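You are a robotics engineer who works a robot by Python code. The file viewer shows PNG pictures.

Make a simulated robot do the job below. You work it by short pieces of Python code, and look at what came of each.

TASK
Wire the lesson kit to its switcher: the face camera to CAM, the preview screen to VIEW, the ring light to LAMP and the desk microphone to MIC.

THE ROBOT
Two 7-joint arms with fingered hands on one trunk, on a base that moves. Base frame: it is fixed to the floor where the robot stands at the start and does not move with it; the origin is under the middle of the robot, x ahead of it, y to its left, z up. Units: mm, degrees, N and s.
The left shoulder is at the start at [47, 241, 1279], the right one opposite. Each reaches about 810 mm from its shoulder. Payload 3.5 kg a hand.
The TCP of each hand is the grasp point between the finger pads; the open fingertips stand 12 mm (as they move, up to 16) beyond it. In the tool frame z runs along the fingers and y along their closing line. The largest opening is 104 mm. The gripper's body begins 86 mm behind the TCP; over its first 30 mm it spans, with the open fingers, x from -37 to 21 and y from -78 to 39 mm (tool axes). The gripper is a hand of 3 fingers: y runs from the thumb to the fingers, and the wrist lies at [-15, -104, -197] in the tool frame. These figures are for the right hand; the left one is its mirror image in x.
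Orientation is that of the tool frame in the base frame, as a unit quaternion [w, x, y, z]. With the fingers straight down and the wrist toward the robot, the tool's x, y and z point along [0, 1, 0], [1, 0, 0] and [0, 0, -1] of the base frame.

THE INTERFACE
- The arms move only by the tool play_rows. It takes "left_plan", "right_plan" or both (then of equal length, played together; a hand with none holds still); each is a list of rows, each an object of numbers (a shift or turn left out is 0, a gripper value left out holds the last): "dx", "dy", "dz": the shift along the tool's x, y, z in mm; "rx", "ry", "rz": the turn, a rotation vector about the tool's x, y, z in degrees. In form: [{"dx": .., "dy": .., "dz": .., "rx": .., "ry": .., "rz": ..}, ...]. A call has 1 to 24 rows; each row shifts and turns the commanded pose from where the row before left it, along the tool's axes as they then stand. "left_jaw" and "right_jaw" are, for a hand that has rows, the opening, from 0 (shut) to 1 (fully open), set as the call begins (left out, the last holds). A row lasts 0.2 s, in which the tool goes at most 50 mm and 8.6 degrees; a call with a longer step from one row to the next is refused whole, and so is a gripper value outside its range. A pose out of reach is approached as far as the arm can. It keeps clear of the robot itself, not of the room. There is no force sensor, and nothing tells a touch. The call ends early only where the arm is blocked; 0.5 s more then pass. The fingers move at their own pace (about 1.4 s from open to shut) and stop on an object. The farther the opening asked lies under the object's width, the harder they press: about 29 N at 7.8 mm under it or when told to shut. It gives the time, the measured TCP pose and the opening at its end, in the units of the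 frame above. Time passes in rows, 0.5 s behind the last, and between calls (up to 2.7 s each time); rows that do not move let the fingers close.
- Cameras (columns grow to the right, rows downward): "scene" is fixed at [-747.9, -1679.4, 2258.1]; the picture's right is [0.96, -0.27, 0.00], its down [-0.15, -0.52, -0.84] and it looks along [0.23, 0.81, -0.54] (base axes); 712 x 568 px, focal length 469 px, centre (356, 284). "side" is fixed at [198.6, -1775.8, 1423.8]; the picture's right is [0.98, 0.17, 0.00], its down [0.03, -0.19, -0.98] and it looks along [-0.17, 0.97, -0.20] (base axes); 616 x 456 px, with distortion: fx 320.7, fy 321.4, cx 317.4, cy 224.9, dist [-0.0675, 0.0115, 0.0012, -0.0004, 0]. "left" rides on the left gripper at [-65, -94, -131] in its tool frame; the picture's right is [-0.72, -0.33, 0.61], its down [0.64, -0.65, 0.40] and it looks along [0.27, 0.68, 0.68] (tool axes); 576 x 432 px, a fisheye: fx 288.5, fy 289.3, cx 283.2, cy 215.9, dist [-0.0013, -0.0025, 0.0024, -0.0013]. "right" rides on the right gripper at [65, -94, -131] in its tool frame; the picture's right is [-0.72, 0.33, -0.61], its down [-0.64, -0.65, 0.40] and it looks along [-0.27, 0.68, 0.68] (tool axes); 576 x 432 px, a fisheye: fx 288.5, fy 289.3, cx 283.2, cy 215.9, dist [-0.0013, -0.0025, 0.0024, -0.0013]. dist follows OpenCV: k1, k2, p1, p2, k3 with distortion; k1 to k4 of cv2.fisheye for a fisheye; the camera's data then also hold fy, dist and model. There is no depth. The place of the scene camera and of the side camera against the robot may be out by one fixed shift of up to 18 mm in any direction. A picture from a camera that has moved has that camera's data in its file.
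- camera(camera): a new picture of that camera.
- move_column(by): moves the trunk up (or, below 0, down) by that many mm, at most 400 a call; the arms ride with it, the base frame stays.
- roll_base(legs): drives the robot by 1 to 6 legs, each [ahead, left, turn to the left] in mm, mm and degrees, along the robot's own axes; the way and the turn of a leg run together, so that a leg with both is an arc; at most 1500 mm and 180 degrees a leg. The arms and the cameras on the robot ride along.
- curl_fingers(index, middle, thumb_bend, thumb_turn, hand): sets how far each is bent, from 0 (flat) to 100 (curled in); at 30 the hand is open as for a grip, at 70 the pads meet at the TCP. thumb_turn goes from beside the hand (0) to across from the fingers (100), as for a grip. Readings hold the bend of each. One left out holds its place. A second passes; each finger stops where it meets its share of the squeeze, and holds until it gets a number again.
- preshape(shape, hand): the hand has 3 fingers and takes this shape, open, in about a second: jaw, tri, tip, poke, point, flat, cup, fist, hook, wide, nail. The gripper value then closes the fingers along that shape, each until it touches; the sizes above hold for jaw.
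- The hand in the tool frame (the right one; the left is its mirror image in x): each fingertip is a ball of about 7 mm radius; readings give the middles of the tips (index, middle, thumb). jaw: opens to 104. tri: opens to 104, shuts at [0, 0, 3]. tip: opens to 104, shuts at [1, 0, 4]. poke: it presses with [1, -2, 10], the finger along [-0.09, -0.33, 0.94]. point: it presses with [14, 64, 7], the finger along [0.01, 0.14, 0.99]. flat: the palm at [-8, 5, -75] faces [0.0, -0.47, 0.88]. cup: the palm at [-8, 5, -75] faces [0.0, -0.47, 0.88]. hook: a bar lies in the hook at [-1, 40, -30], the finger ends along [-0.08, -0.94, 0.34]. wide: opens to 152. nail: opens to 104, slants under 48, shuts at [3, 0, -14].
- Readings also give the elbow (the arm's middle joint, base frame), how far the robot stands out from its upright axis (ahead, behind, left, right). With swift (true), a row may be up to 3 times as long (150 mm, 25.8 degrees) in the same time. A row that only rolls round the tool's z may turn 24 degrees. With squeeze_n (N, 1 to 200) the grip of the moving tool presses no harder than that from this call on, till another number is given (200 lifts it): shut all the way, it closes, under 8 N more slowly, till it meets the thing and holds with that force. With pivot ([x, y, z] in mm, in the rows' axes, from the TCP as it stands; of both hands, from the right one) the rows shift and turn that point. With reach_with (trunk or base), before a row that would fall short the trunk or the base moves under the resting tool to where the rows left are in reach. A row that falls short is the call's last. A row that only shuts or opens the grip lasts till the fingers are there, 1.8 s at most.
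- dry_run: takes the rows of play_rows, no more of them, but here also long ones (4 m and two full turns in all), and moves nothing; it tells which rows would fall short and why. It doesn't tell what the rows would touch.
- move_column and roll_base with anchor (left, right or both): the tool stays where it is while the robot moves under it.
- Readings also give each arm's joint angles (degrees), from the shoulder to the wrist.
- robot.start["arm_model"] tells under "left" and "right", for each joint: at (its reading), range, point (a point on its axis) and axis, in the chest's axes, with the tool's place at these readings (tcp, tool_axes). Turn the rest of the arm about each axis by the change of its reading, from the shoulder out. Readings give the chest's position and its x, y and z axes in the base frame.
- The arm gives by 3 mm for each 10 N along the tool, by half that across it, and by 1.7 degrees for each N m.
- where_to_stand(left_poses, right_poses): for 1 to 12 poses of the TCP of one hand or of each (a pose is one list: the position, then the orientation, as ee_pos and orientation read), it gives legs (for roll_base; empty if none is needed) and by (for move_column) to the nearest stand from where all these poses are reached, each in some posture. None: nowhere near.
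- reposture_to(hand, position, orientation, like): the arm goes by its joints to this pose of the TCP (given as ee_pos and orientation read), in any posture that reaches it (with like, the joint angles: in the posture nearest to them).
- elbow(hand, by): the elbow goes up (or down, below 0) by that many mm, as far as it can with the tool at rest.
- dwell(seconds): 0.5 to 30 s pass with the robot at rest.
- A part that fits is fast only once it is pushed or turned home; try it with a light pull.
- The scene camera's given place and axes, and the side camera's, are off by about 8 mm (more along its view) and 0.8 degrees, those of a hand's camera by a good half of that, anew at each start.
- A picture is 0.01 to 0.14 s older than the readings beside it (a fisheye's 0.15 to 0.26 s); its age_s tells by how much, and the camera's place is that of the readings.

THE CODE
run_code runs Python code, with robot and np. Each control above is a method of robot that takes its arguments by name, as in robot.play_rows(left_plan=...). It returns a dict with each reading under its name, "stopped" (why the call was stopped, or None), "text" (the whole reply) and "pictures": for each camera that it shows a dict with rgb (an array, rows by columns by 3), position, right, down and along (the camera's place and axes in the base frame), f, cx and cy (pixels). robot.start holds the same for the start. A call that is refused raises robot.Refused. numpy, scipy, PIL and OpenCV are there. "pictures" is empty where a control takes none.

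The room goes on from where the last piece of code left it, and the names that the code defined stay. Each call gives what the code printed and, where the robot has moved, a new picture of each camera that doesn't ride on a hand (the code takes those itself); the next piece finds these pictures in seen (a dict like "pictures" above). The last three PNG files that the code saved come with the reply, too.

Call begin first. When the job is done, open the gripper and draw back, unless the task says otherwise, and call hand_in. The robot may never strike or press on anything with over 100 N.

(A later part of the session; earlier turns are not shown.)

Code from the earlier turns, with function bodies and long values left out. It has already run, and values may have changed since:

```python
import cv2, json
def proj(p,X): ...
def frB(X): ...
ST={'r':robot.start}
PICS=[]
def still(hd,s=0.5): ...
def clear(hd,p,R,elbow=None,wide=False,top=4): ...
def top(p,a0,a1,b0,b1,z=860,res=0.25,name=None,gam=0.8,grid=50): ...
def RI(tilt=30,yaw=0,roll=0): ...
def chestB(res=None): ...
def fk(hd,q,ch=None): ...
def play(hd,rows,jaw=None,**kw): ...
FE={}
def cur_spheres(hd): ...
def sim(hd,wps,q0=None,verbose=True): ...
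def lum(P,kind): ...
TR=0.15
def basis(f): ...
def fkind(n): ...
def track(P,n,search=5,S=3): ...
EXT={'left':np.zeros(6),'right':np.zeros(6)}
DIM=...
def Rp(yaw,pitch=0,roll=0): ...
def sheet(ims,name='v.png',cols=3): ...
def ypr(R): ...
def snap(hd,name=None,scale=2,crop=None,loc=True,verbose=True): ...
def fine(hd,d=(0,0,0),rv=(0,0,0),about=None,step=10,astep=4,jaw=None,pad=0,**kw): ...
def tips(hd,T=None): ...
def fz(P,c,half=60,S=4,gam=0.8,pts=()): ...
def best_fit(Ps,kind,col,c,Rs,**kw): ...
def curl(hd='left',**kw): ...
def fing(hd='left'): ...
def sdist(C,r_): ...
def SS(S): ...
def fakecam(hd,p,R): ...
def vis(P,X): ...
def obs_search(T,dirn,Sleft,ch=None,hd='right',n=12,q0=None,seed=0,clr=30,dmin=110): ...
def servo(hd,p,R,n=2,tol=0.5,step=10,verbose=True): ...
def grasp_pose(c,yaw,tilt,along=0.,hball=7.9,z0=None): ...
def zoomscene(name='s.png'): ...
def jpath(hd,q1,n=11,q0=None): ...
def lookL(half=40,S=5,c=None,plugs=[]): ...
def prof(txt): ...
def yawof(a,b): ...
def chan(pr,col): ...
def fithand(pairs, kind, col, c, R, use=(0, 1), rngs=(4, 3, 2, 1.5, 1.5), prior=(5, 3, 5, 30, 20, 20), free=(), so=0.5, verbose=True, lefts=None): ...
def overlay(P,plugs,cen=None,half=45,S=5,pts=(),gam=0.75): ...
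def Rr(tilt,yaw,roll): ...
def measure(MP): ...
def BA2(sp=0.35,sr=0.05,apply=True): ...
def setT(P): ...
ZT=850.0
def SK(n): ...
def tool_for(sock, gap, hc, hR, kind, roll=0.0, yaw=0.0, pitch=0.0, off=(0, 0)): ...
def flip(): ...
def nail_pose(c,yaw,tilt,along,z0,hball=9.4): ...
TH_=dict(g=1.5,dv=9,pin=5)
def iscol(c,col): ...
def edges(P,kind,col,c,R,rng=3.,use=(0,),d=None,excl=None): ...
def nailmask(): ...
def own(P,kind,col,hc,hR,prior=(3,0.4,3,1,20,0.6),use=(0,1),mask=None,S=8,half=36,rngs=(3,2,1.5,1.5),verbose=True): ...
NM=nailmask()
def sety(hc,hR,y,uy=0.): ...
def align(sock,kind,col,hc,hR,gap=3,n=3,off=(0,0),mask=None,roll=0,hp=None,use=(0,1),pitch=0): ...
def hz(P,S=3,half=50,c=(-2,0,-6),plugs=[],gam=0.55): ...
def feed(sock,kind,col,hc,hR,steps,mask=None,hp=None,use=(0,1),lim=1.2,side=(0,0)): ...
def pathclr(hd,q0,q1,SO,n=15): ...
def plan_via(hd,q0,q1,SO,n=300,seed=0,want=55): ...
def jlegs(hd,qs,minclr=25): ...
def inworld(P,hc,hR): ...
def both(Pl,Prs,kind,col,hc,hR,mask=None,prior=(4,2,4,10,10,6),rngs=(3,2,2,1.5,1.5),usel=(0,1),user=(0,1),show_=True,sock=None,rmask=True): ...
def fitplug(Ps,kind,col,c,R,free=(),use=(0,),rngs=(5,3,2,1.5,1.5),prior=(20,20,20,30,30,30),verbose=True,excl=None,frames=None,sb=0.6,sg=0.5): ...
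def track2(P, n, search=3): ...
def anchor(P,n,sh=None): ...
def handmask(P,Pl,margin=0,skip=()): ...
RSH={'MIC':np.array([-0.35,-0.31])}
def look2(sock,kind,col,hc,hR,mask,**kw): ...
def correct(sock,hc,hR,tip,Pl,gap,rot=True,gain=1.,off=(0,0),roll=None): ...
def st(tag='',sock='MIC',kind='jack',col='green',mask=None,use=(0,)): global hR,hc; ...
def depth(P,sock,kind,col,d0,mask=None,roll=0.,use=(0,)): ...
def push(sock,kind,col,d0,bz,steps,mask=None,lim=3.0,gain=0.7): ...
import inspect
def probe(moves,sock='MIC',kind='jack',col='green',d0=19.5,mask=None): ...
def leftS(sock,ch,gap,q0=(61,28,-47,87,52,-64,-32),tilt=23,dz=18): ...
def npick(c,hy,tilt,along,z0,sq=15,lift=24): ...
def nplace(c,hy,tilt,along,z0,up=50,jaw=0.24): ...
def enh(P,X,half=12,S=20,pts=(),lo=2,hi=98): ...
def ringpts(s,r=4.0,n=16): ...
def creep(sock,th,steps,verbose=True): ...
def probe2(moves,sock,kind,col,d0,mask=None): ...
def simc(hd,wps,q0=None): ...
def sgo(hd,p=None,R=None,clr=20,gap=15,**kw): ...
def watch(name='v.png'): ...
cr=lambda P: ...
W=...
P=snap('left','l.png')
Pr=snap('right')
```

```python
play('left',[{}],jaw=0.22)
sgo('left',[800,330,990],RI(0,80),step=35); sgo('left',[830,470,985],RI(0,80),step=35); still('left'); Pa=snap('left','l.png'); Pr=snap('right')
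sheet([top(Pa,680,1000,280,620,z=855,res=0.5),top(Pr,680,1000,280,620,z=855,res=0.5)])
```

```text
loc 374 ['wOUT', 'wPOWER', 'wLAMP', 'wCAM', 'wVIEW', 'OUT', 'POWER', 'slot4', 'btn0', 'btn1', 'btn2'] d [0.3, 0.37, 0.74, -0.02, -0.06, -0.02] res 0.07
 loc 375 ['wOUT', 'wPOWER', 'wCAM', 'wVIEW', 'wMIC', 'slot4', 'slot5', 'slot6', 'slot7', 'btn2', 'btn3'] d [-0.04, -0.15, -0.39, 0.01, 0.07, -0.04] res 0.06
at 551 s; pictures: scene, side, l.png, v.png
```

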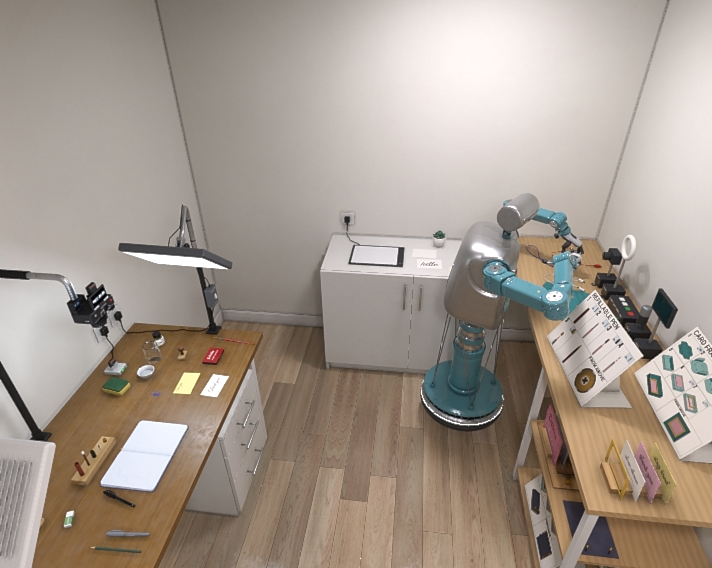

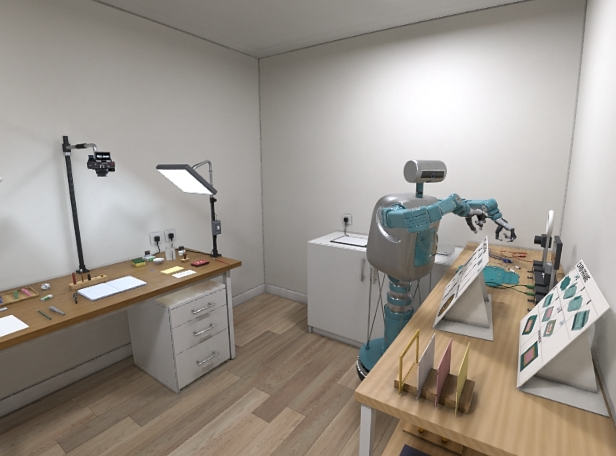

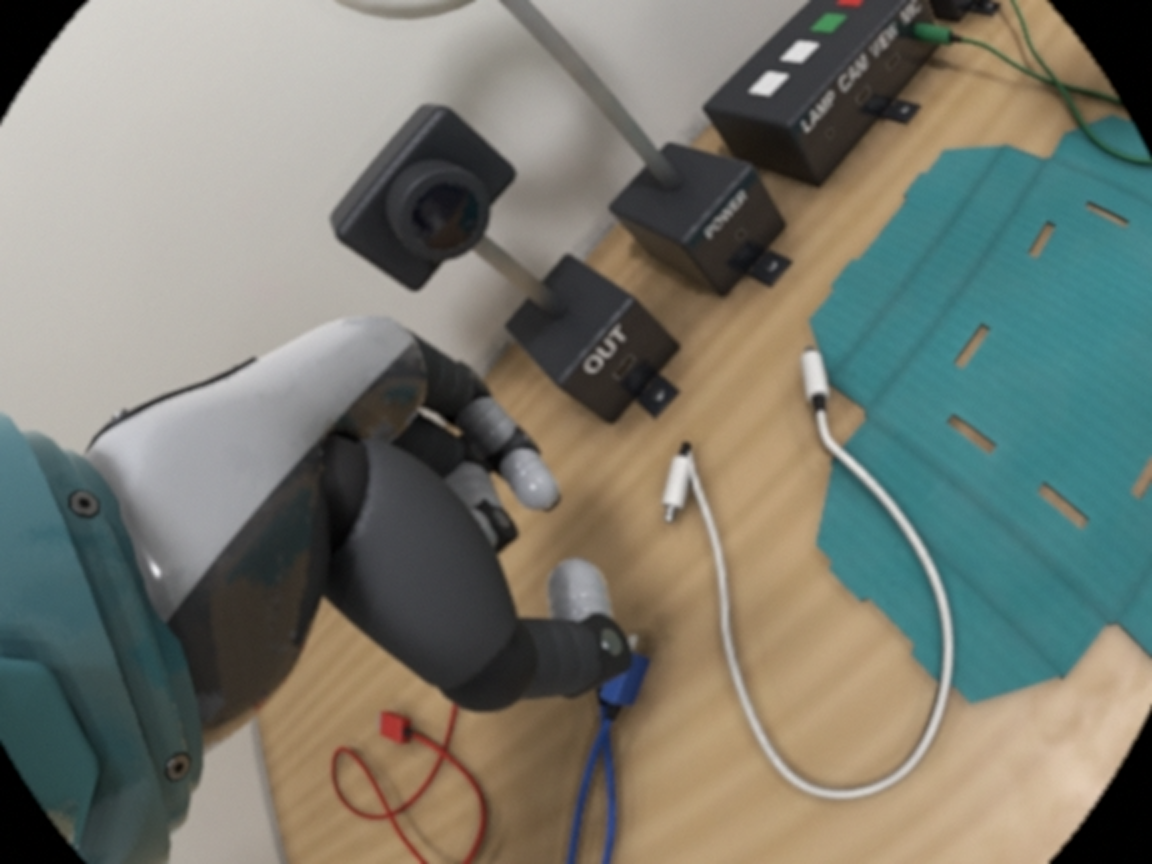

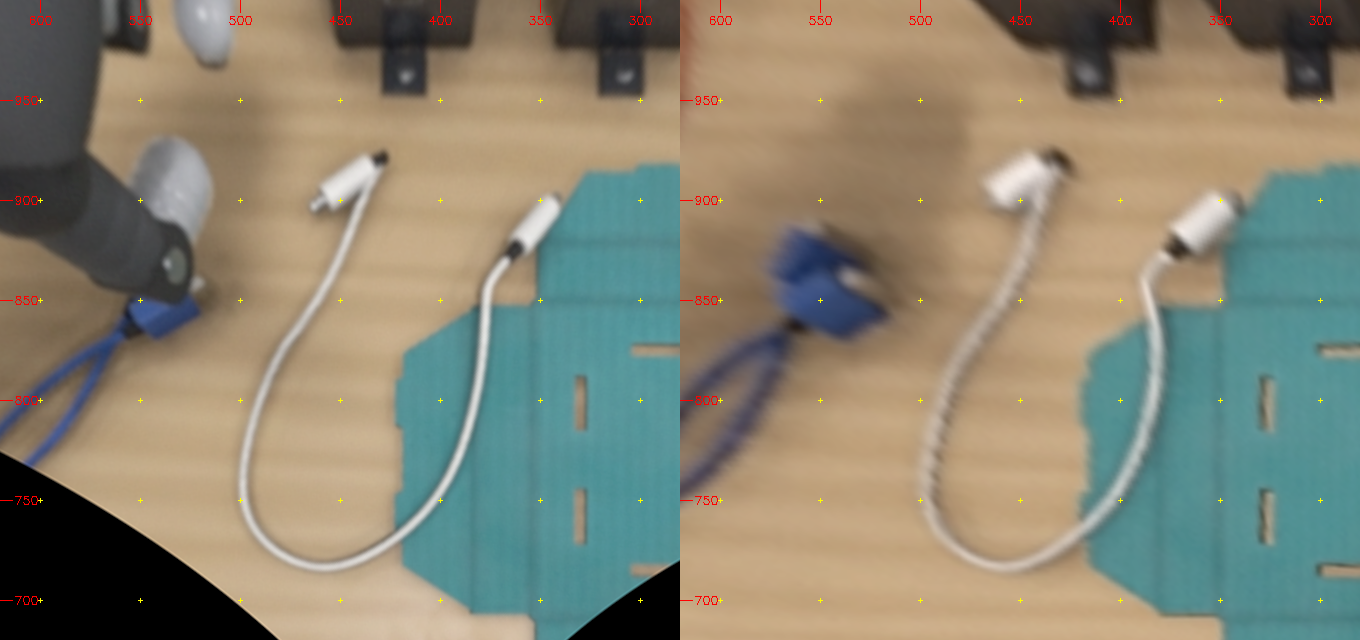

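```python
ch=chestB(); OBSV={}
for s in ['LAMP','POWER']:
    SL,q,e=leftS(s,ch,30,q0=(80,40,-70,100,65,-55,-20),tilt=30); print(s,q.round(),e,clear('left',SK(s)+[-10,0,-10],RI(30,0),fk('left',q)[2][3]))
    OBSV[s]=obs_search(SK(s)+[-15,0,0],[-0.1,-0.7,0.7],SL,n=14,clr=50)
p_,R_=nail_pose([888,351],-40,30,-4,ZT)
sim('left',[([830,380,960],RI(15,20)),([860,360,930],R_),(p_+[0,0,25],R_),(p_,R_),(p_+[-20,-20,30],RI(30,-20)),([930,209,872],RI(30,0))])
```

```text
LAMP [ 75.  48. -72. 100.  67. -47. -35.] 0.005081679141742614 [('sw', (8, 11)), ('table', (24, 11)), ('lampbox', (24, 9)), ('camhead', (63, 2))]
232 q [ 120.   -2. -120.   66.  117.  -84.  141.] tcp [847.  57. 955.] z [0.01, 0.43, -0.9] el [ 632. -101. 1247.] clr 47 gap 102 v [ -42. -131.  225.] D 264 vis 32
247 q [ 123.   -4. -129.   62.  117.  -71.  123.] tcp [895.  42. 955.] z [0.02, 0.41, -0.91] el [ 630.  -90. 1257.] clr 48 gap 105 v [ -24. -127.  234.] D 267 vis 52
292 q [ 118.    6. -109.   79.   52.   -7.  -35.] tcp [ 982.  189. 1119.] z [0.97, 0.16, -0.16] el [ 626. -141. 1242.] clr 48 gap 55 v [ -92. -146.  223.] D 282 vis 31
POWER [ 71.  63. -68. 102.  82. -43. -51.] 0.014443321745096245 [('lampbox', (8, 11)), ('table', (24, 11)), ('camhead', (27, 3)), ('cambox', (32, 9))]
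375 q [106.  -1. -96.  85.  22. -35. -21.] tcp [ 951.  250. 1110.] z [1.0, 0.02, -0.05] el [ 644. -103. 1189.] clr 48 gap 58 v [-137. -168.  204.] D 298 vis 35
445 q [ 115.    7. -105.   88.   68.  -70.  121.] tcp [902.  98. 995.] z [0.17, 0.35, -0.92] el [ 628. -146. 1231.] clr 47 gap 162 v [-115. -153.  264.] D 326 vis 37
458 q [ 113.    6. -101.   83.   50.  -66.   59.] tcp [ 946.   77. 1033.] z [0.31, -0.26, -0.91] el [ 632. -140. 1222.] clr 47 gap 175 v [-151. -162.  225.] D 316 vis 30
[830. 380. 960.] err 0.0 q [ 115.   86. -107.  128.   86.  -49.  -18.] el [ 579.  679. 1161.] worst [('camhead', (105, 7)), ('table', (136, 11))] end [('table', (116, 11)), ('camhead', (126, 8))] armgap 242
[860. 360. 930.] err 0.0 q [ 104.   75. -104.  101.  134.  -59. -117.] el [ 633.  649. 1157.] worst [('camhead', (76, 3)), ('table', (84, 11))] end [('camhead', (76, 3)), ('table', (84, 11))] armgap 244
[891.3 346.9 873.1] err 0.0 q [  96.   66. -104.   90.  137.  -55. -125.] el [ 667.  622. 1139.] worst [('table', (27, 11)), ('camhead', (34, 2))] end [('table', (27, 11)), ('camhead', (34, 2))] armgap 281
[891.3 346.9 848.1] err 0.0 q [  92.   65. -105.   88.  138.  -53. -129.] el [ 671.  617. 1129.] worst [('table', (2, 11)), ('camhead', (34, 2))] end [('table', (2, 11)), ('camhead', (34, 2))] armgap 301
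[871.3 326.9 878.1] err 0.0 q [ 101.   72. -112.  109.  118.  -32.  -91.] el [ 642.  643. 1150.] worst [('table', (17, 11)), ('camhead', (64, 2))] end [('table', (32, 11)), ('lampbox', (94, 11))] armgap 257
[930. 209. 872.] err 0.0 q [  98.   49. -107.  103.   64.  -28.  -17.] el [ 724.  550. 1140.] worst [('table', (26, 11)), ('sw', (45, 11))] end [('table', (26, 11)), ('sw', (45, 11))] armgap 180
at 551 s; pictures: none, as the robot has not moved
```

```python
o=OBSV['LAMP'][1]; QL=o['q']; q0=np.array(ST['r']['right_joint angles']); SO=cur_spheres('left')
print(clear('right',o['p'],o['R'],o['el']), pathclr('right',q0,QL,SO))
jpath('right',QL,n=7)
```

```text
[('board1_8', (45, 'fore')), ('board1_7', (69, 'fore')), ('mic', (79, 5)), ('board1_6', (84, 4))] (24, 256)
0.0 [ 718.6  108.8 1107.4] [ 532.9 -301.2 1197.1] [('board1_8', (106, 3)), ('board1_7', (116, 3))] gap 268
0.17 [ 747.6  114.3 1061.3] [ 561.9 -272.4 1207.5] [('board1_8', (67, 3)), ('board1_7', (81, 3))] gap 270
0.33 [ 773.2  113.3 1017.3] [ 586.  -240.  1218.4] [('board1_8', (46, 3)), ('board1_7', (62, 3))] gap 275
0.5 [799.3 104.1 980. ] [ 605.  -204.8 1229.4] [('board1_8', (29, 'fore')), ('board1_7', (52, 3))] gap 256
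0.67 [828.   86.9 954.1] [ 618.6 -167.6 1239.8] [('board1_8', (21, 'fore')), ('board1_7', (48, 'fore'))] gap 270
0.83 [860.2  64.5 944.7] [ 627.  -129.1 1249. ] [('board1_8', (27, 'fore')), ('board1_7', (53, 'fore'))] gap 308
1.0 [894.5  42.2 955.5] [ 630.3  -90.1 1256.6] [('board1_8', (45, 'fore')), ('board1_7', (69, 'fore'))] gap 321
at 551 s; pictures: none, as the robot has not moved
```

```python
qv=plan_via('right',q0,QL,SO,n=400,want=60); QLV=qv
jpath('right',qv,n=4); jpath('right',QL,n=5,q0=qv)
```

```text
via [ 125.   14. -101.  101.   93.  -55.   85.] (93, 225) (48, 222)
0.0 [ 718.6  108.8 1107.4] [ 532.9 -301.2 1197.1] [('board1_8', (106, 3)), ('board1_7', (116, 3))] gap 268
0.33 [ 740.5  131.1 1086.4] [ 564.  -265.6 1223. ] [('board1_8', (94, 3)), ('board1_7', (108, 3))] gap 251
0.67 [ 763.7  148.6 1067.7] [ 586.2 -224.3 1250.8] [('board1_8', (98, 3)), ('board1_7', (115, 3))] gap 243
1.0 [ 790.7  159.5 1054.2] [ 599.1 -178.6 1278.3] [('board1_8', (104, 'fore')), ('board1_7', (124, 'fore'))] gap 225
0.0 [ 790.7  159.5 1054.2] [ 599.1 -178.6 1278.3] [('board1_8', (104, 'fore')), ('board1_7', (124, 'fore'))] gap 225
0.25 [ 820.7  134.7 1015.8] [ 609.7 -156.6 1273.9] [('board1_8', (79, 'fore')), ('board1_7', (102, 'fore'))] gap 228
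0.5 [847.6 105.3 984.9] [ 618.4 -134.5 1268.7] [('board1_8', (61, 'fore')), ('board1_7', (86, 'fore'))] gap 258
0.75 [872.   73.5 964.2] [ 625.3 -112.3 1262.9] [('board1_8', (50, 'fore')), ('board1_7', (75, 'fore'))] gap 303
1.0 [894.5  42.2 955.5] [ 630.3  -90.1 1256.6] [('board1_8', (45, 'fore')), ('board1_7', (69, 'fore'))] gap 321
at 551 s; pictures: none, as the robot has not moved
```

```python
jlegs('right',[qv,(qv+QL)/2,QL],minclr=38); still('right')
sgo('left',[830,380,960],RI(15,20),step=35); still('left'); Pb=snap('left'); sgo('left',[865,345,900],RI(30,-40),step=30); still('left'); Pc=snap('left','l.png')
Pr=snap('right','r.png'); print(anchor(Pr,'LAMP'))
c,R,d=fitplug([Pa,Pb,Pc],'dc','white',[888,351,856],Rp(-40),use=(0,),prior=(8,8,1.5,1,2,10))
sheet([overlay(P,[('dc',c,R)],half=35,S=5) for P in (Pa,Pb,Pc)]+[enh(Pr,SK('LAMP'),half=9,S=19,pts=ringpts('LAMP',3.5),hi=90)],cols=4)
```

```text
[ 125.   14. -101.  101.   93.  -55.   85.] [123.0, 14.5, -100.3, 100.7, 91.5, -56.1, 85.3] (93, 225) [('board1_8', (102, 'fore'))]
[ 124.    5. -115.   82.  105.  -63.  104.] [121.7, 6.2, -111.6, 81.7, 102.0, -66.4, 105.1] (69, 223) [('board1_8', (61, 'fore'))]
[ 123.   -4. -129.   62.  117.  -71.  123.] [117.0, -0.5, -117.3, 62.6, 104.9, -78.6, 126.0] (50, 261) [('board1_8', (36, 'fore'))]
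 loc 376 ['wCAM', 'wVIEW', 'wMIC', 'wMOUT', 'slot5', 'slot6', 'slot7', 'btn3'] d [0.59, -0.25, 0.0, -0.04, -0.04, -0.03] res 0.14
 loc 377 ['wPOWER', 'POWER', 'slot7'] d [0.01, -0.05, -0.73, 0.03, -0.01, 0.01] res 0.06
anchor None
None
dc white c [884.44, 354.2, 857.6] ypr [-36.6, -6.0, 0.2] n [38, 35, 28] med px 0.16 sd [0.36, 0.29, 0.19, 0.04, 1.05, 0.49] {} bias [0.0, 0.4, 0.8]
at 561 s; pictures: scene, side, l.png, r.png, v.png
```

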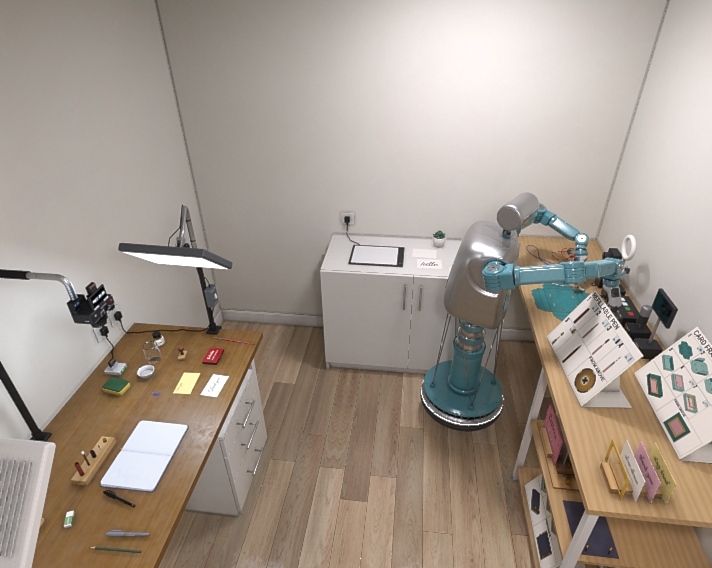

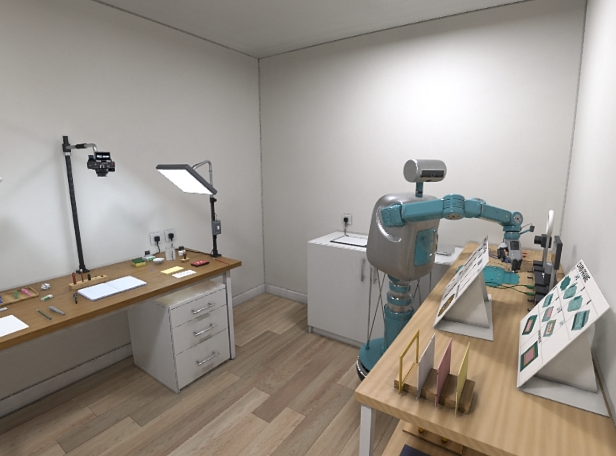

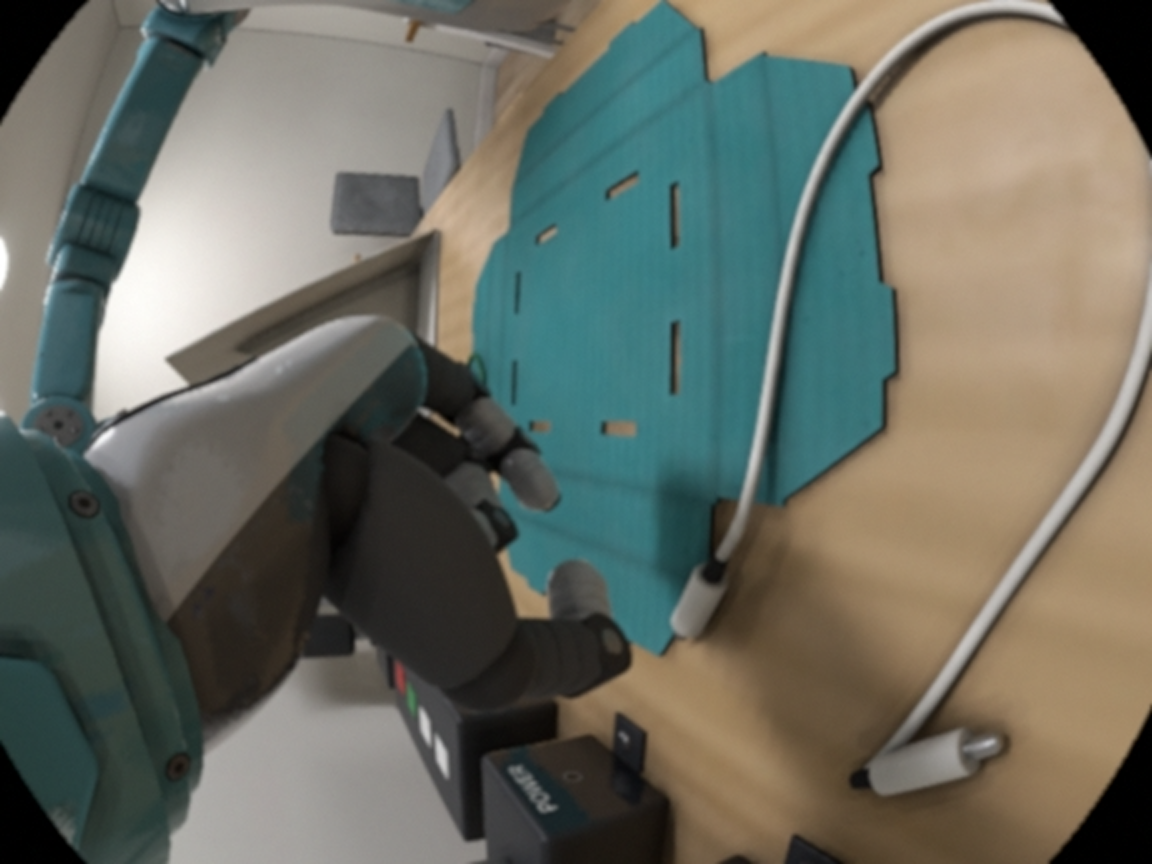

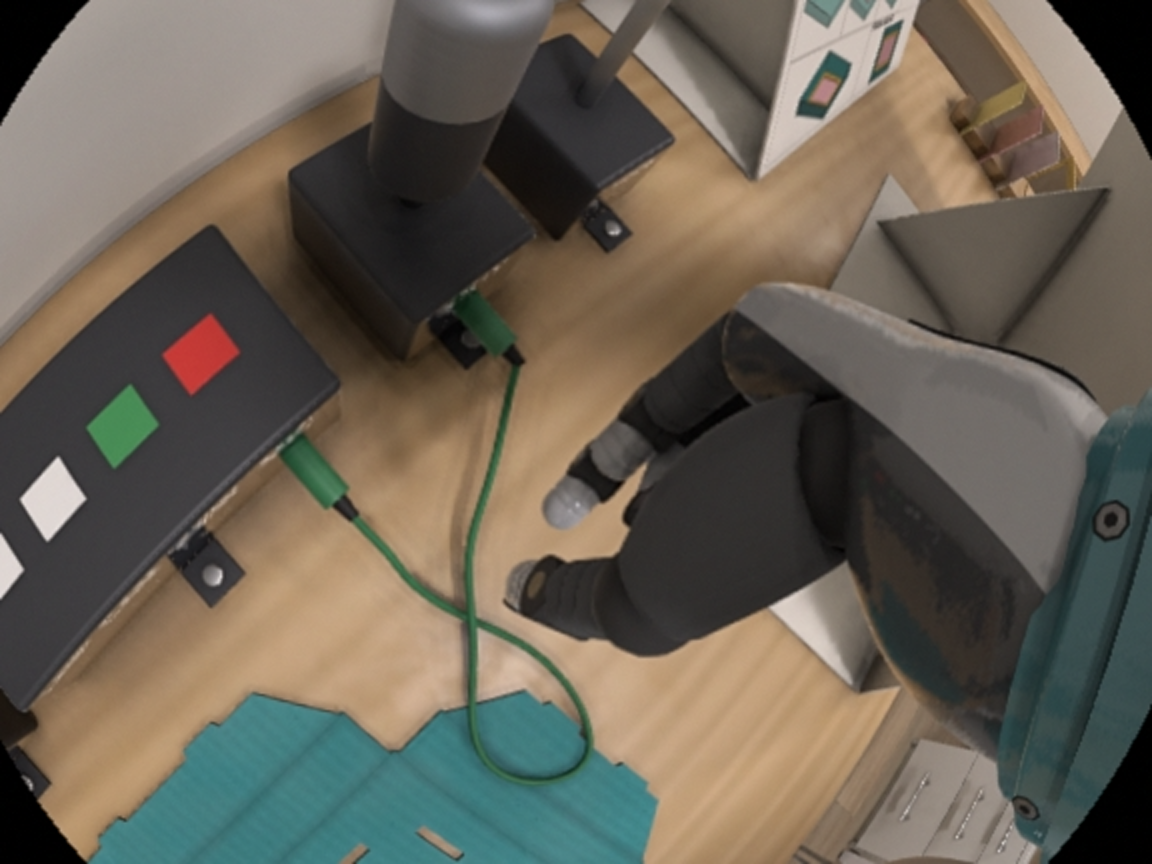

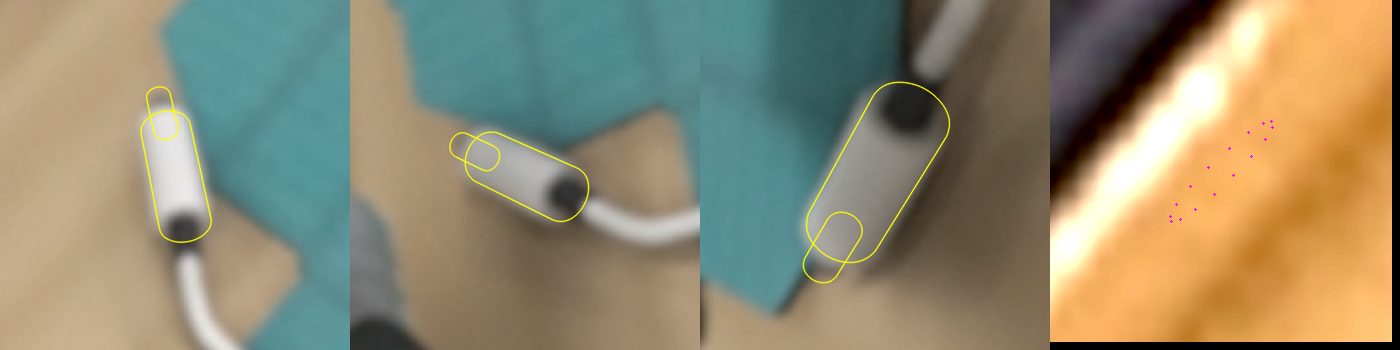

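```python
print({k:(v if k!='tpl' and np.size(v)<10 else np.shape(v)) for k,v in FE['btn2'].items()})
c,R,d=fitplug([Pa,Pb,Pc],'dc','white',c,Rp(-37,-12),use=(0,),prior=(8,8,4,1,20,10),rngs=(6,4,3,2,1.5))
sheet([overlay(P,[('dc',c,R)],half=35,S=5) for P in (Pa,Pb,Pc)]+[overlay(Pr,[],cen=np.array([1021,130,911.]),half=110,S=2.5,pts=[FE['btn%d'%i]['X'] for i in range(4)])],cols=4)
```

```text
{'X': array([1021.2,  123.5,  910.8]), 'kind': 'top', 'w': 34, 'h': 30, 'ref': 0, 'o': (np.float64(-23.0), np.float64(-21.0)), 'T': (281, 307)}
dc white c [884.49, 354.11, 857.84] ypr [-36.8, -9.4, 0.0] n [38, 34, 37] med px 0.14 sd [0.37, 0.29, 0.15, 0.01, 0.78, 0.45] {} bias [0.0, 0.4, 0.9]
at 561 s; pictures: none, as the robot has not moved
```

```python
Pr=snap('right')
for n in ['btn0','btn1','btn2','btn3']: print(n,proj(Pr,frB(FE[n]['X'])),track(Pr,n,7))
sheet([overlay(P,[('dc',c,R)],half=35,S=5) for P in (Pa,Pb,Pc)]+[overlay(Pr,[],cen=np.array([1021,130,911.]),half=110,S=2.5,pts=[FE['btn%d'%i]['X'] for i in range(4)])],'w.png',cols=4)
print(EXT)
```

```text
btn0 [ -4.3 283.4] None
btn1 [ 24.9 248.8] (array([ 25.4, 249.1]), 0.5008895397186279, array([0.5, 0.3]))
btn2 [ 59.7 212.4] (array([ 60.7, 211.1]), 0.41139087080955505, array([ 1. , -1.2]))
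btn3 [ 99.2 176.3] (array([100.2, 175.9]), 0.5127593278884888, array([ 0.9, -0.4]))
{'left': array([-0.2, -3.5, -6. , -0.1,  0.1,  0. ]), 'right': array([-0.6,  2.6,  4.8, -0. ,  0.3,  0.2])}
at 561 s; pictures: none, as the robot has not moved
```

```python
sheet([overlay(P,[('dc',c,R)],half=35,S=6) for P in (Pa,Pb,Pc)]+[overlay(Pr,[],cen=np.array([1021,130,911.]),half=100,S=2.1,pts=[FE['btn%d'%i]['X'] for i in range(4)]),cv2.resize((np.repeat(FE['btn2']['T'][...,None],3,2)/FE['btn2']['T'].max()*255).clip(0,255).astype(np.uint8),(420,420)),top(Pr,940,1080,40,240,z=910.85,res=0.48,grid=0)],'w.png',cols=3)
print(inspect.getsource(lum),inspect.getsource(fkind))
```

```text
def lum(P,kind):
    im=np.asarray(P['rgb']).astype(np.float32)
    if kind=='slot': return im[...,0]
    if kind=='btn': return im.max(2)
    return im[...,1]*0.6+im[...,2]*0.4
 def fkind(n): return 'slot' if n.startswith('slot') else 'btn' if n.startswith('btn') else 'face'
at 561 s; pictures: w.png
```

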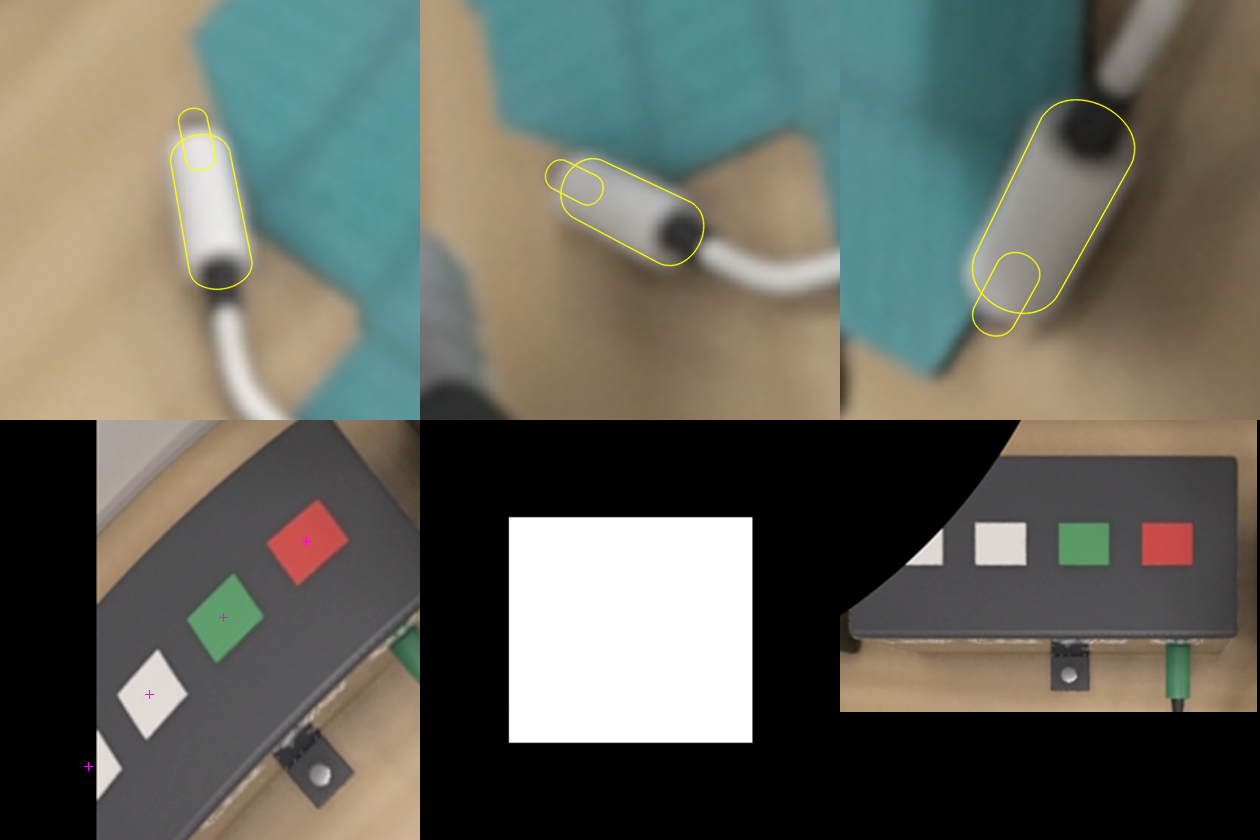

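```python
for i in range(4):
    f=FE['btn%d'%i]; hh,ww=f['T'].shape; U,V=np.meshgrid(f['o'][0]+np.arange(ww)*TR,f['o'][1]+np.arange(hh)*TR); mx=f['T'].max()
    f['T']=(((abs(U)<12.1)&(abs(V)<10.1))*mx).astype(np.float32)
print(basis(FE['btn2']))
for P in (Pr,PICS[348],PICS[372],PICS[374]): print([(lambda r_:None if r_ is None else (r_[2].round(2).tolist(),round(r_[1],2)))(track(P,'btn%d'%i,4)) for i in range(4)])
def npick2(c,hy,tilt,along,z0,sq=6,lift=20,over=2.0):
    p_,R_=nail_pose(c,hy,tilt,along,z0)
    sgo('left',p_+[0,0,25],R_,step=30); servo('left',p_+[0,0,10],R_,n=1,verbose=False); P=servo('left',p_+[0,0,3],R_,n=1,verbose=False); zc=p_[2]+3
    for i in range(4):
        dz=-(3+over)/4; fine('left',[0,0,dz],step=3,pad=1); zc+=dz; P=snap('left',verbose=False); t_=tips('left',P['T'])[[0,2]]
        print('cmd',round(zc-p_[2],1),'is',(P['T'][0]-p_).round(1).tolist(),'tips z',t_[:,2].round(1).tolist(),len(P['obs']))
    play('left',[{}],jaw=0.,squeeze_n=sq); still('left'); fing(); P1=snap('left',verbose=False)
    fine('left',[0,0,lift],step=7,pad=1); P2=snap('left',verbose=False); fing()
    return P,P1,P2
cA=c+R[:,0]*1.0; yaw=ypr(R)[0]
Ps=npick2(cA,yaw,30,-3,ZT+0.3); sheet([hz(P,S=4) for P in Ps])
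```

```text
(array([ 0., -1.,  0.]), array([-1.,  0.,  0.]))
[None, ([0.65, 0.22], 0.98), ([0.72, 0.14], 0.98), ([0.57, -0.09], 0.99)]
[([-0.39, 0.14], 0.98), ([-0.39, 0.26], 0.98), ([-0.33, 0.34], 0.99), ([-0.28, 0.52], 0.99)]
[([0.19, 0.0], 0.96), ([0.08, 0.02], 0.97), ([0.06, -0.01], 0.99), ([-0.08, -0.03], 0.98)]
[([0.14, -0.02], 0.96), ([-0.02, 0.1], 0.96), ([-0.08, 0.04], 0.97), None]
cmd 1.8 is [-0.0, -0.3, 2.5] tips z [862.0, 862.1] 3
cmd 0.5 is [-0.1, -0.2, 2.1] tips z [861.6, 861.6] 3
cmd -0.8 is [0.2, -0.7, 1.9] tips z [861.7, 861.3] 3
cmd -2.0 is [0.0, -1.0, 1.3] tips z [861.2, 860.8] 3
nail [75.0, 99.0, 50.0, 100.0] [[-4.7, 8.1, -15.3], [8.6, -3.8, -54.9], [-2.9, -15.2, -14.7]] 8.2
nail [75.0, 98.0, 50.0, 100.0] [[-4.5, 7.3, -13.9], [7.5, -3.2, -55.0], [-1.8, -16.0, -15.1]] 8.8
at 570 s; pictures: scene, side, v.png
```

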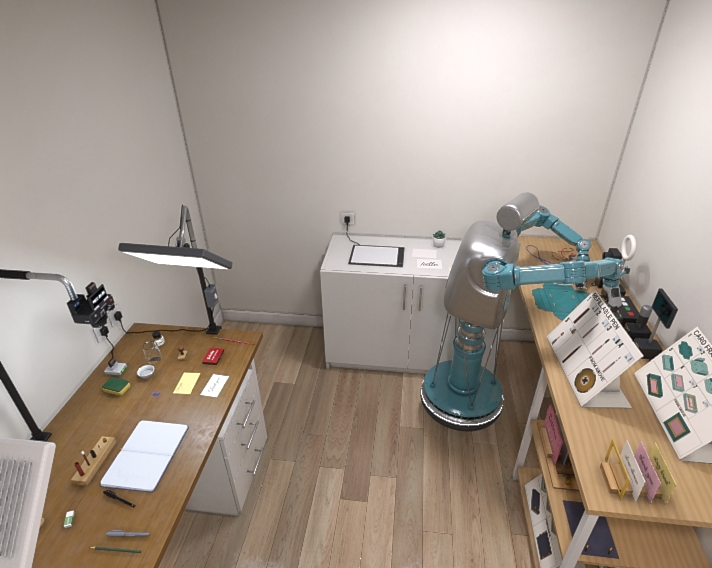

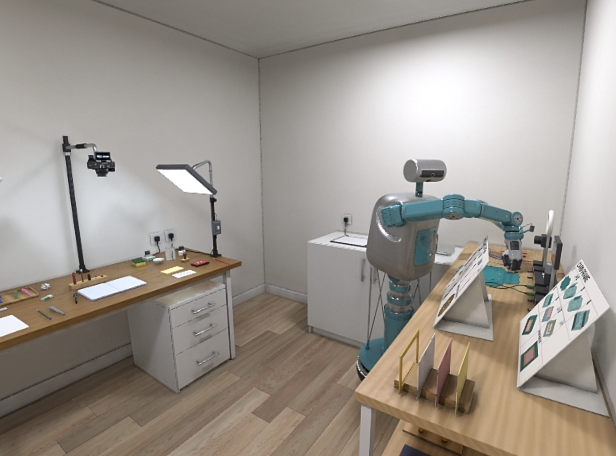

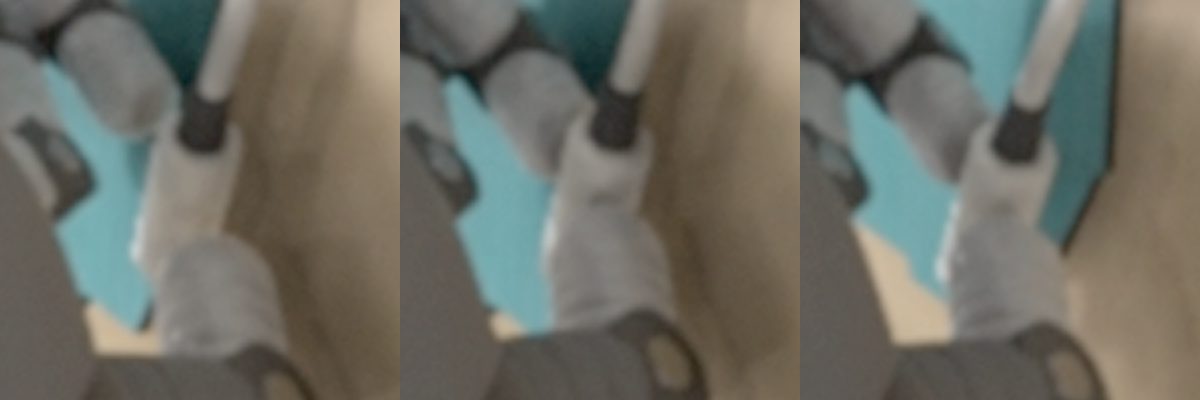

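```python
p2,R2=nail_pose([936,212],0,30,-3,ZT+0.3)
sgo('left',[880,300,868],RI(30,-20),step=15,astep=5); fing(); sgo('left',p2+[-8,0,16],R2,step=15,astep=5); fing(); still('left')
P1=snap('left'); Pr=snap('right')
P=servo('left',p2+[0,0,1],R2,n=1,step=6); P2=snap('left',verbose=False)
play('left',[{}],jaw=0.22); still('left'); P3=snap('left',verbose=False)
fine('left',[-12,8,28],step=10,pad=2); P4=snap('left'); Pr2=snap('right')
sheet([hz(P1,S=4),hz(P2,S=4),hz(P3,S=4),hz(P4,S=4,c=(0,0,10)),fz(Pr,[940,212,872],half=40,S=5),fz(Pr2,[940,212,856],half=40,S=5)],cols=3)
```

```text
nail [75.0, 97.0, 50.0, 100.0] [[-4.5, 7.3, -13.9], [8.7, -3.1, -54.3], [-1.8, -16.0, -15.1]] 8.7
nail [75.0, 97.0, 50.0, 100.0] [[-4.5, 7.3, -13.9], [8.7, -3.1, -54.3], [-1.8, -16.0, -15.1]] 8.7
 loc 391 ['btn1', 'btn2', 'btn3'] d [0.64, 0.02, 0.22, 0.01, -0.04, -0.01] res 0.1
  servo err [8.88, 0.21, -14.51] [-0.21, -0.17, 0.15] 0
  servo err [0.05, -0.54, -0.24] [0.28, 0.37, 0.21] 0
 loc 397 ['btn1', 'btn2', 'btn3'] d [0.55, 0.17, 0.28, 0.01, -0.04, -0.01] res 0.09
at 577 s; pictures: scene, side, v.png
```

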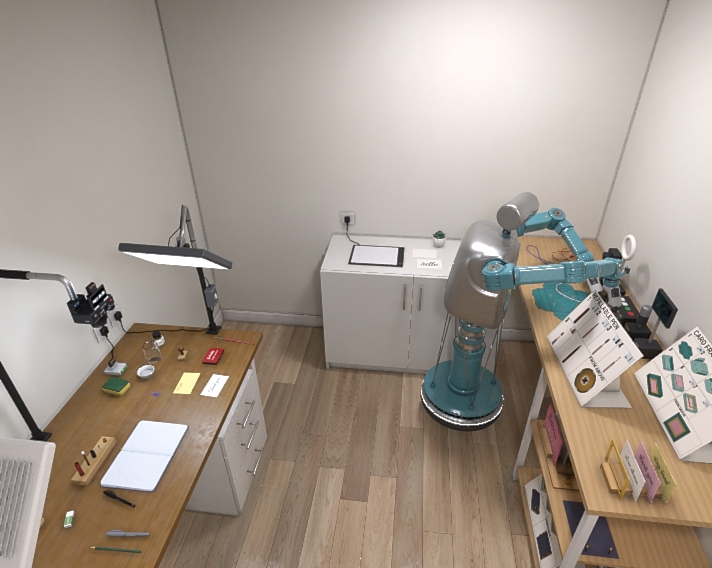

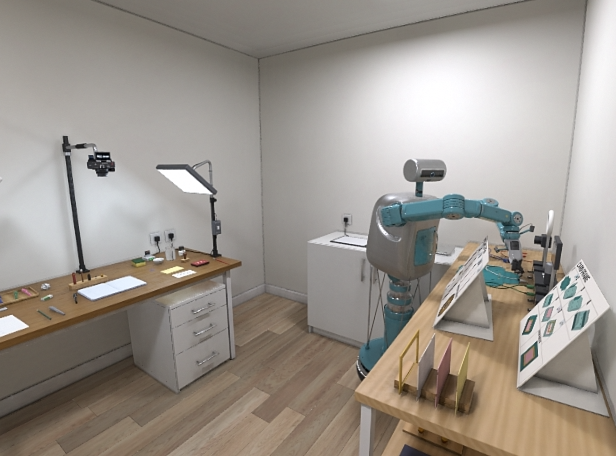

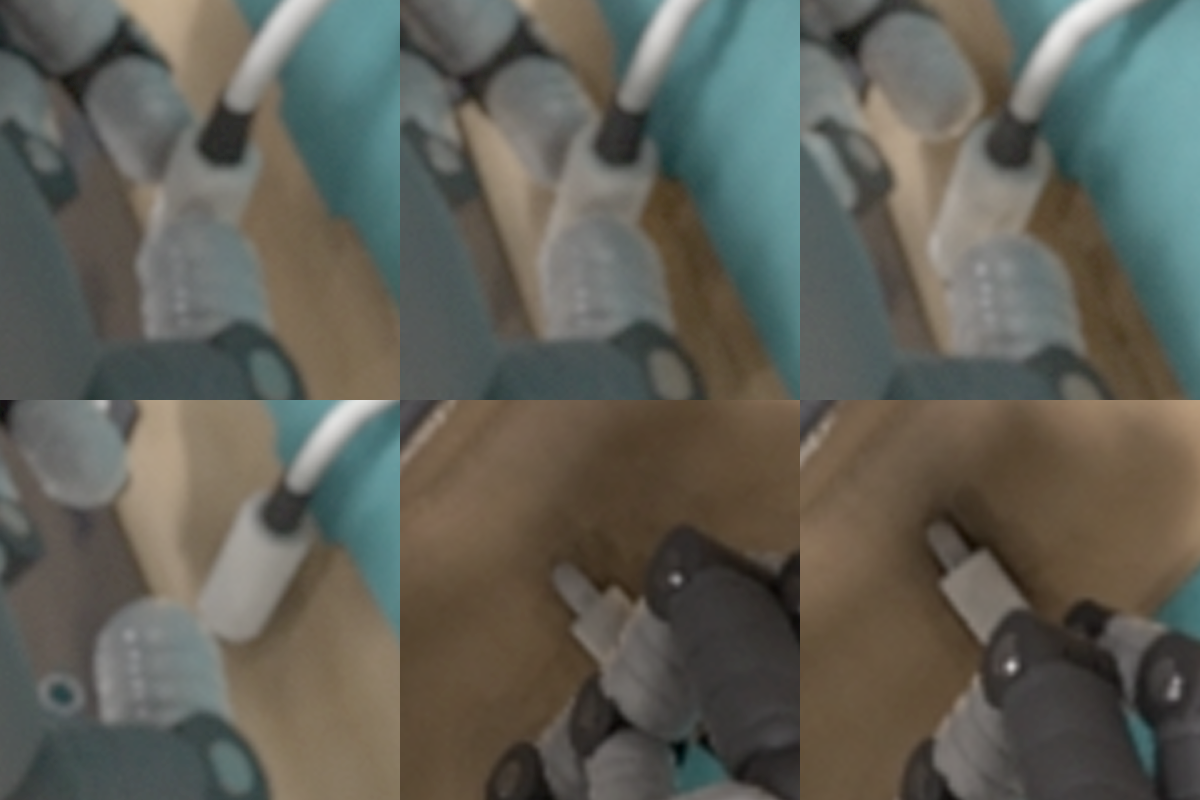

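```python
P4['ex']=None; Pr2['ex']=None
fine('left',[-25,10,10],step=10,pad=2); P5=snap('left'); Pr3=snap('right')
c,R,d=fitplug([P4,P5,Pr3],'dc','white',[937,212,857],Rp(0,-8),use=(0,1),prior=(8,8,4,1,20,10),rngs=(6,4,3,2,1.5))
def ovE(P,kind,col,c,R,half=30,S=7,use=(0,1)):
    im=overlay(P,[(kind,c,R)],half=half,S=S,gam=0.6); o_=proj(P,frB(c))-half
    for e in edges(P,kind,col,c,R,1.5,use):
        u=(e[5]-o_)*S; cv2.circle(im,(int(round(u[0])),int(round(u[1]))),2,(255,0,0),-1)
    return im
sheet([ovE(P,'dc','white',c,R) for P in (P4,P5,Pr3)]); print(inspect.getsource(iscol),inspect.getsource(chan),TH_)
```

```text
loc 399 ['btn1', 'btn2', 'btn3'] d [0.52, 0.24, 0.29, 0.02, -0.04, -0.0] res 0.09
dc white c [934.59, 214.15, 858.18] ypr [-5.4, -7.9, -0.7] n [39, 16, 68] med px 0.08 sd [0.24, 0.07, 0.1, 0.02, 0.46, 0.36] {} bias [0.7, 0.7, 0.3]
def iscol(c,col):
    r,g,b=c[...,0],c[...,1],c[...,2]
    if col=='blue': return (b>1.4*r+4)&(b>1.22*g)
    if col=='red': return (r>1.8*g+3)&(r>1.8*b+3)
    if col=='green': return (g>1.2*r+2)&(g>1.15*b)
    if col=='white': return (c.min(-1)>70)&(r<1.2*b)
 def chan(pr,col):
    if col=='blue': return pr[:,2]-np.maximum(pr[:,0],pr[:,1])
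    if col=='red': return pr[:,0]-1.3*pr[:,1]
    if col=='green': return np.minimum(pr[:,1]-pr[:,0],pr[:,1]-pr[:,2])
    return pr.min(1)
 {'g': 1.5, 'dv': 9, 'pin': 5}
at 578 s; pictures: scene, side, v.png
```

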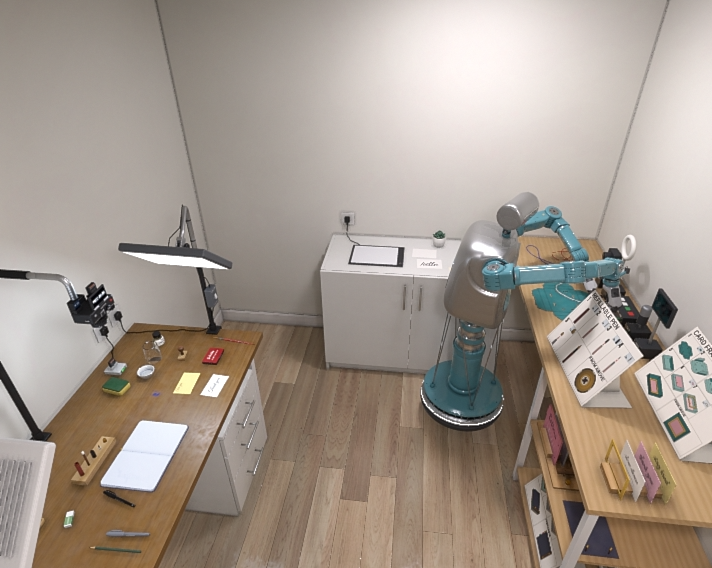

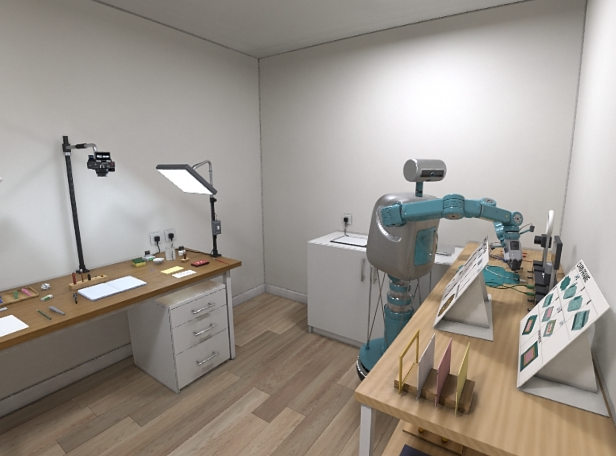

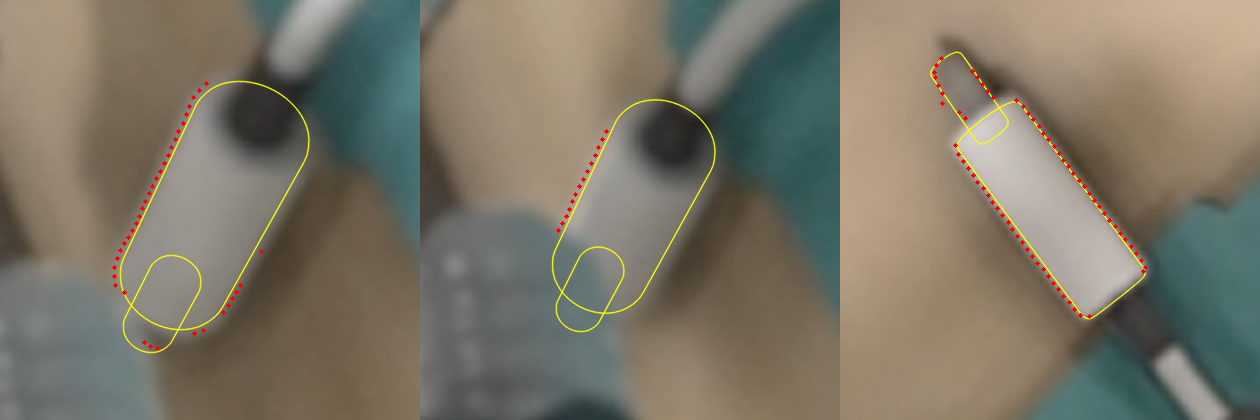

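```python
DIM['dc']={'L':29.3,'W':11.8,'PL':9.0,'PW':5.5}
_iscol=iscol
def iscol(c,col):
    if col=='white': return (c.min(-1)>48)&(c[...,0]<1.28*c[...,2])
    return _iscol(c,col)
c,R,d=fitplug([P4,P5,Pr3],'dc','white',c+[0.7,0,0],R,use=(0,1),prior=(8,8,4,1,20,10),rngs=(3,2,1.5)); ims=[ovE(P,'dc','white',c,R) for P in (P4,P5,Pr3)]
yaw=ypr(R)[0]; cW,RW=c.copy(),R.copy()
Ps=npick2(c,yaw,25,-4,ZT+0.3,lift=22)
T=Ps[1]['T']; hc=T[1].T@(cW-T[0]); hR=T[1].T@RW; hc[1]=-3.5; print(hc,hR[:,0])
RSH['LAMP']=np.zeros(2)
hc,hR,im2,tip,Pl,Pr=look2('LAMP','dc','white',hc,hR,NM,prior=(3,2,3,10,10,5),rngs=(4,3,2,1.5,1.5))
sheet(ims+im2+[hz(Pl,S=4)],cols=3)
```

```text
dc white c [934.05, 214.25, 858.15] ypr [-5.6, -7.5, -0.8] n [59, 35, 70] med px 0.08 sd [0.2, 0.06, 0.07, 0.01, 0.39, 0.3] {} bias [0.3, 0.5, 0.1]
cmd 1.8 is [-0.1, 0.0, 2.3] tips z [861.6, 862.3] 0
cmd 0.5 is [0.1, 0.1, 0.8] tips z [860.2, 860.8] 0
cmd -0.8 is [0.1, 0.9, 0.7] tips z [860.1, 860.7] 0
cmd -2.0 is [0.4, 0.5, 0.8] tips z [860.2, 860.9] 0
nail [75.0, 99.0, 50.0, 100.0] [[-4.0, 9.0, -13.3], [8.1, -4.2, -57.2], [-2.7, -13.0, -15.4]] 6.7
nail [75.0, 100.0, 50.0, 100.0] [[-4.0, 9.0, -13.3], [7.8, -1.9, -58.1], [-2.7, -13.0, -15.4]] 6.4
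[  0.   -3.5 -10.5] [ 0.8 -0.   0.5]
both t 586.8 hc [1.61, -1.82, -10.25] u [0.839, 0.032, 0.543] | ypr [-7.6, -7.8, -1.0] tip [-18.23, 2.69, -5.48] [52, 32] w 6.4
at 587 s; pictures: scene, side, v.png
```

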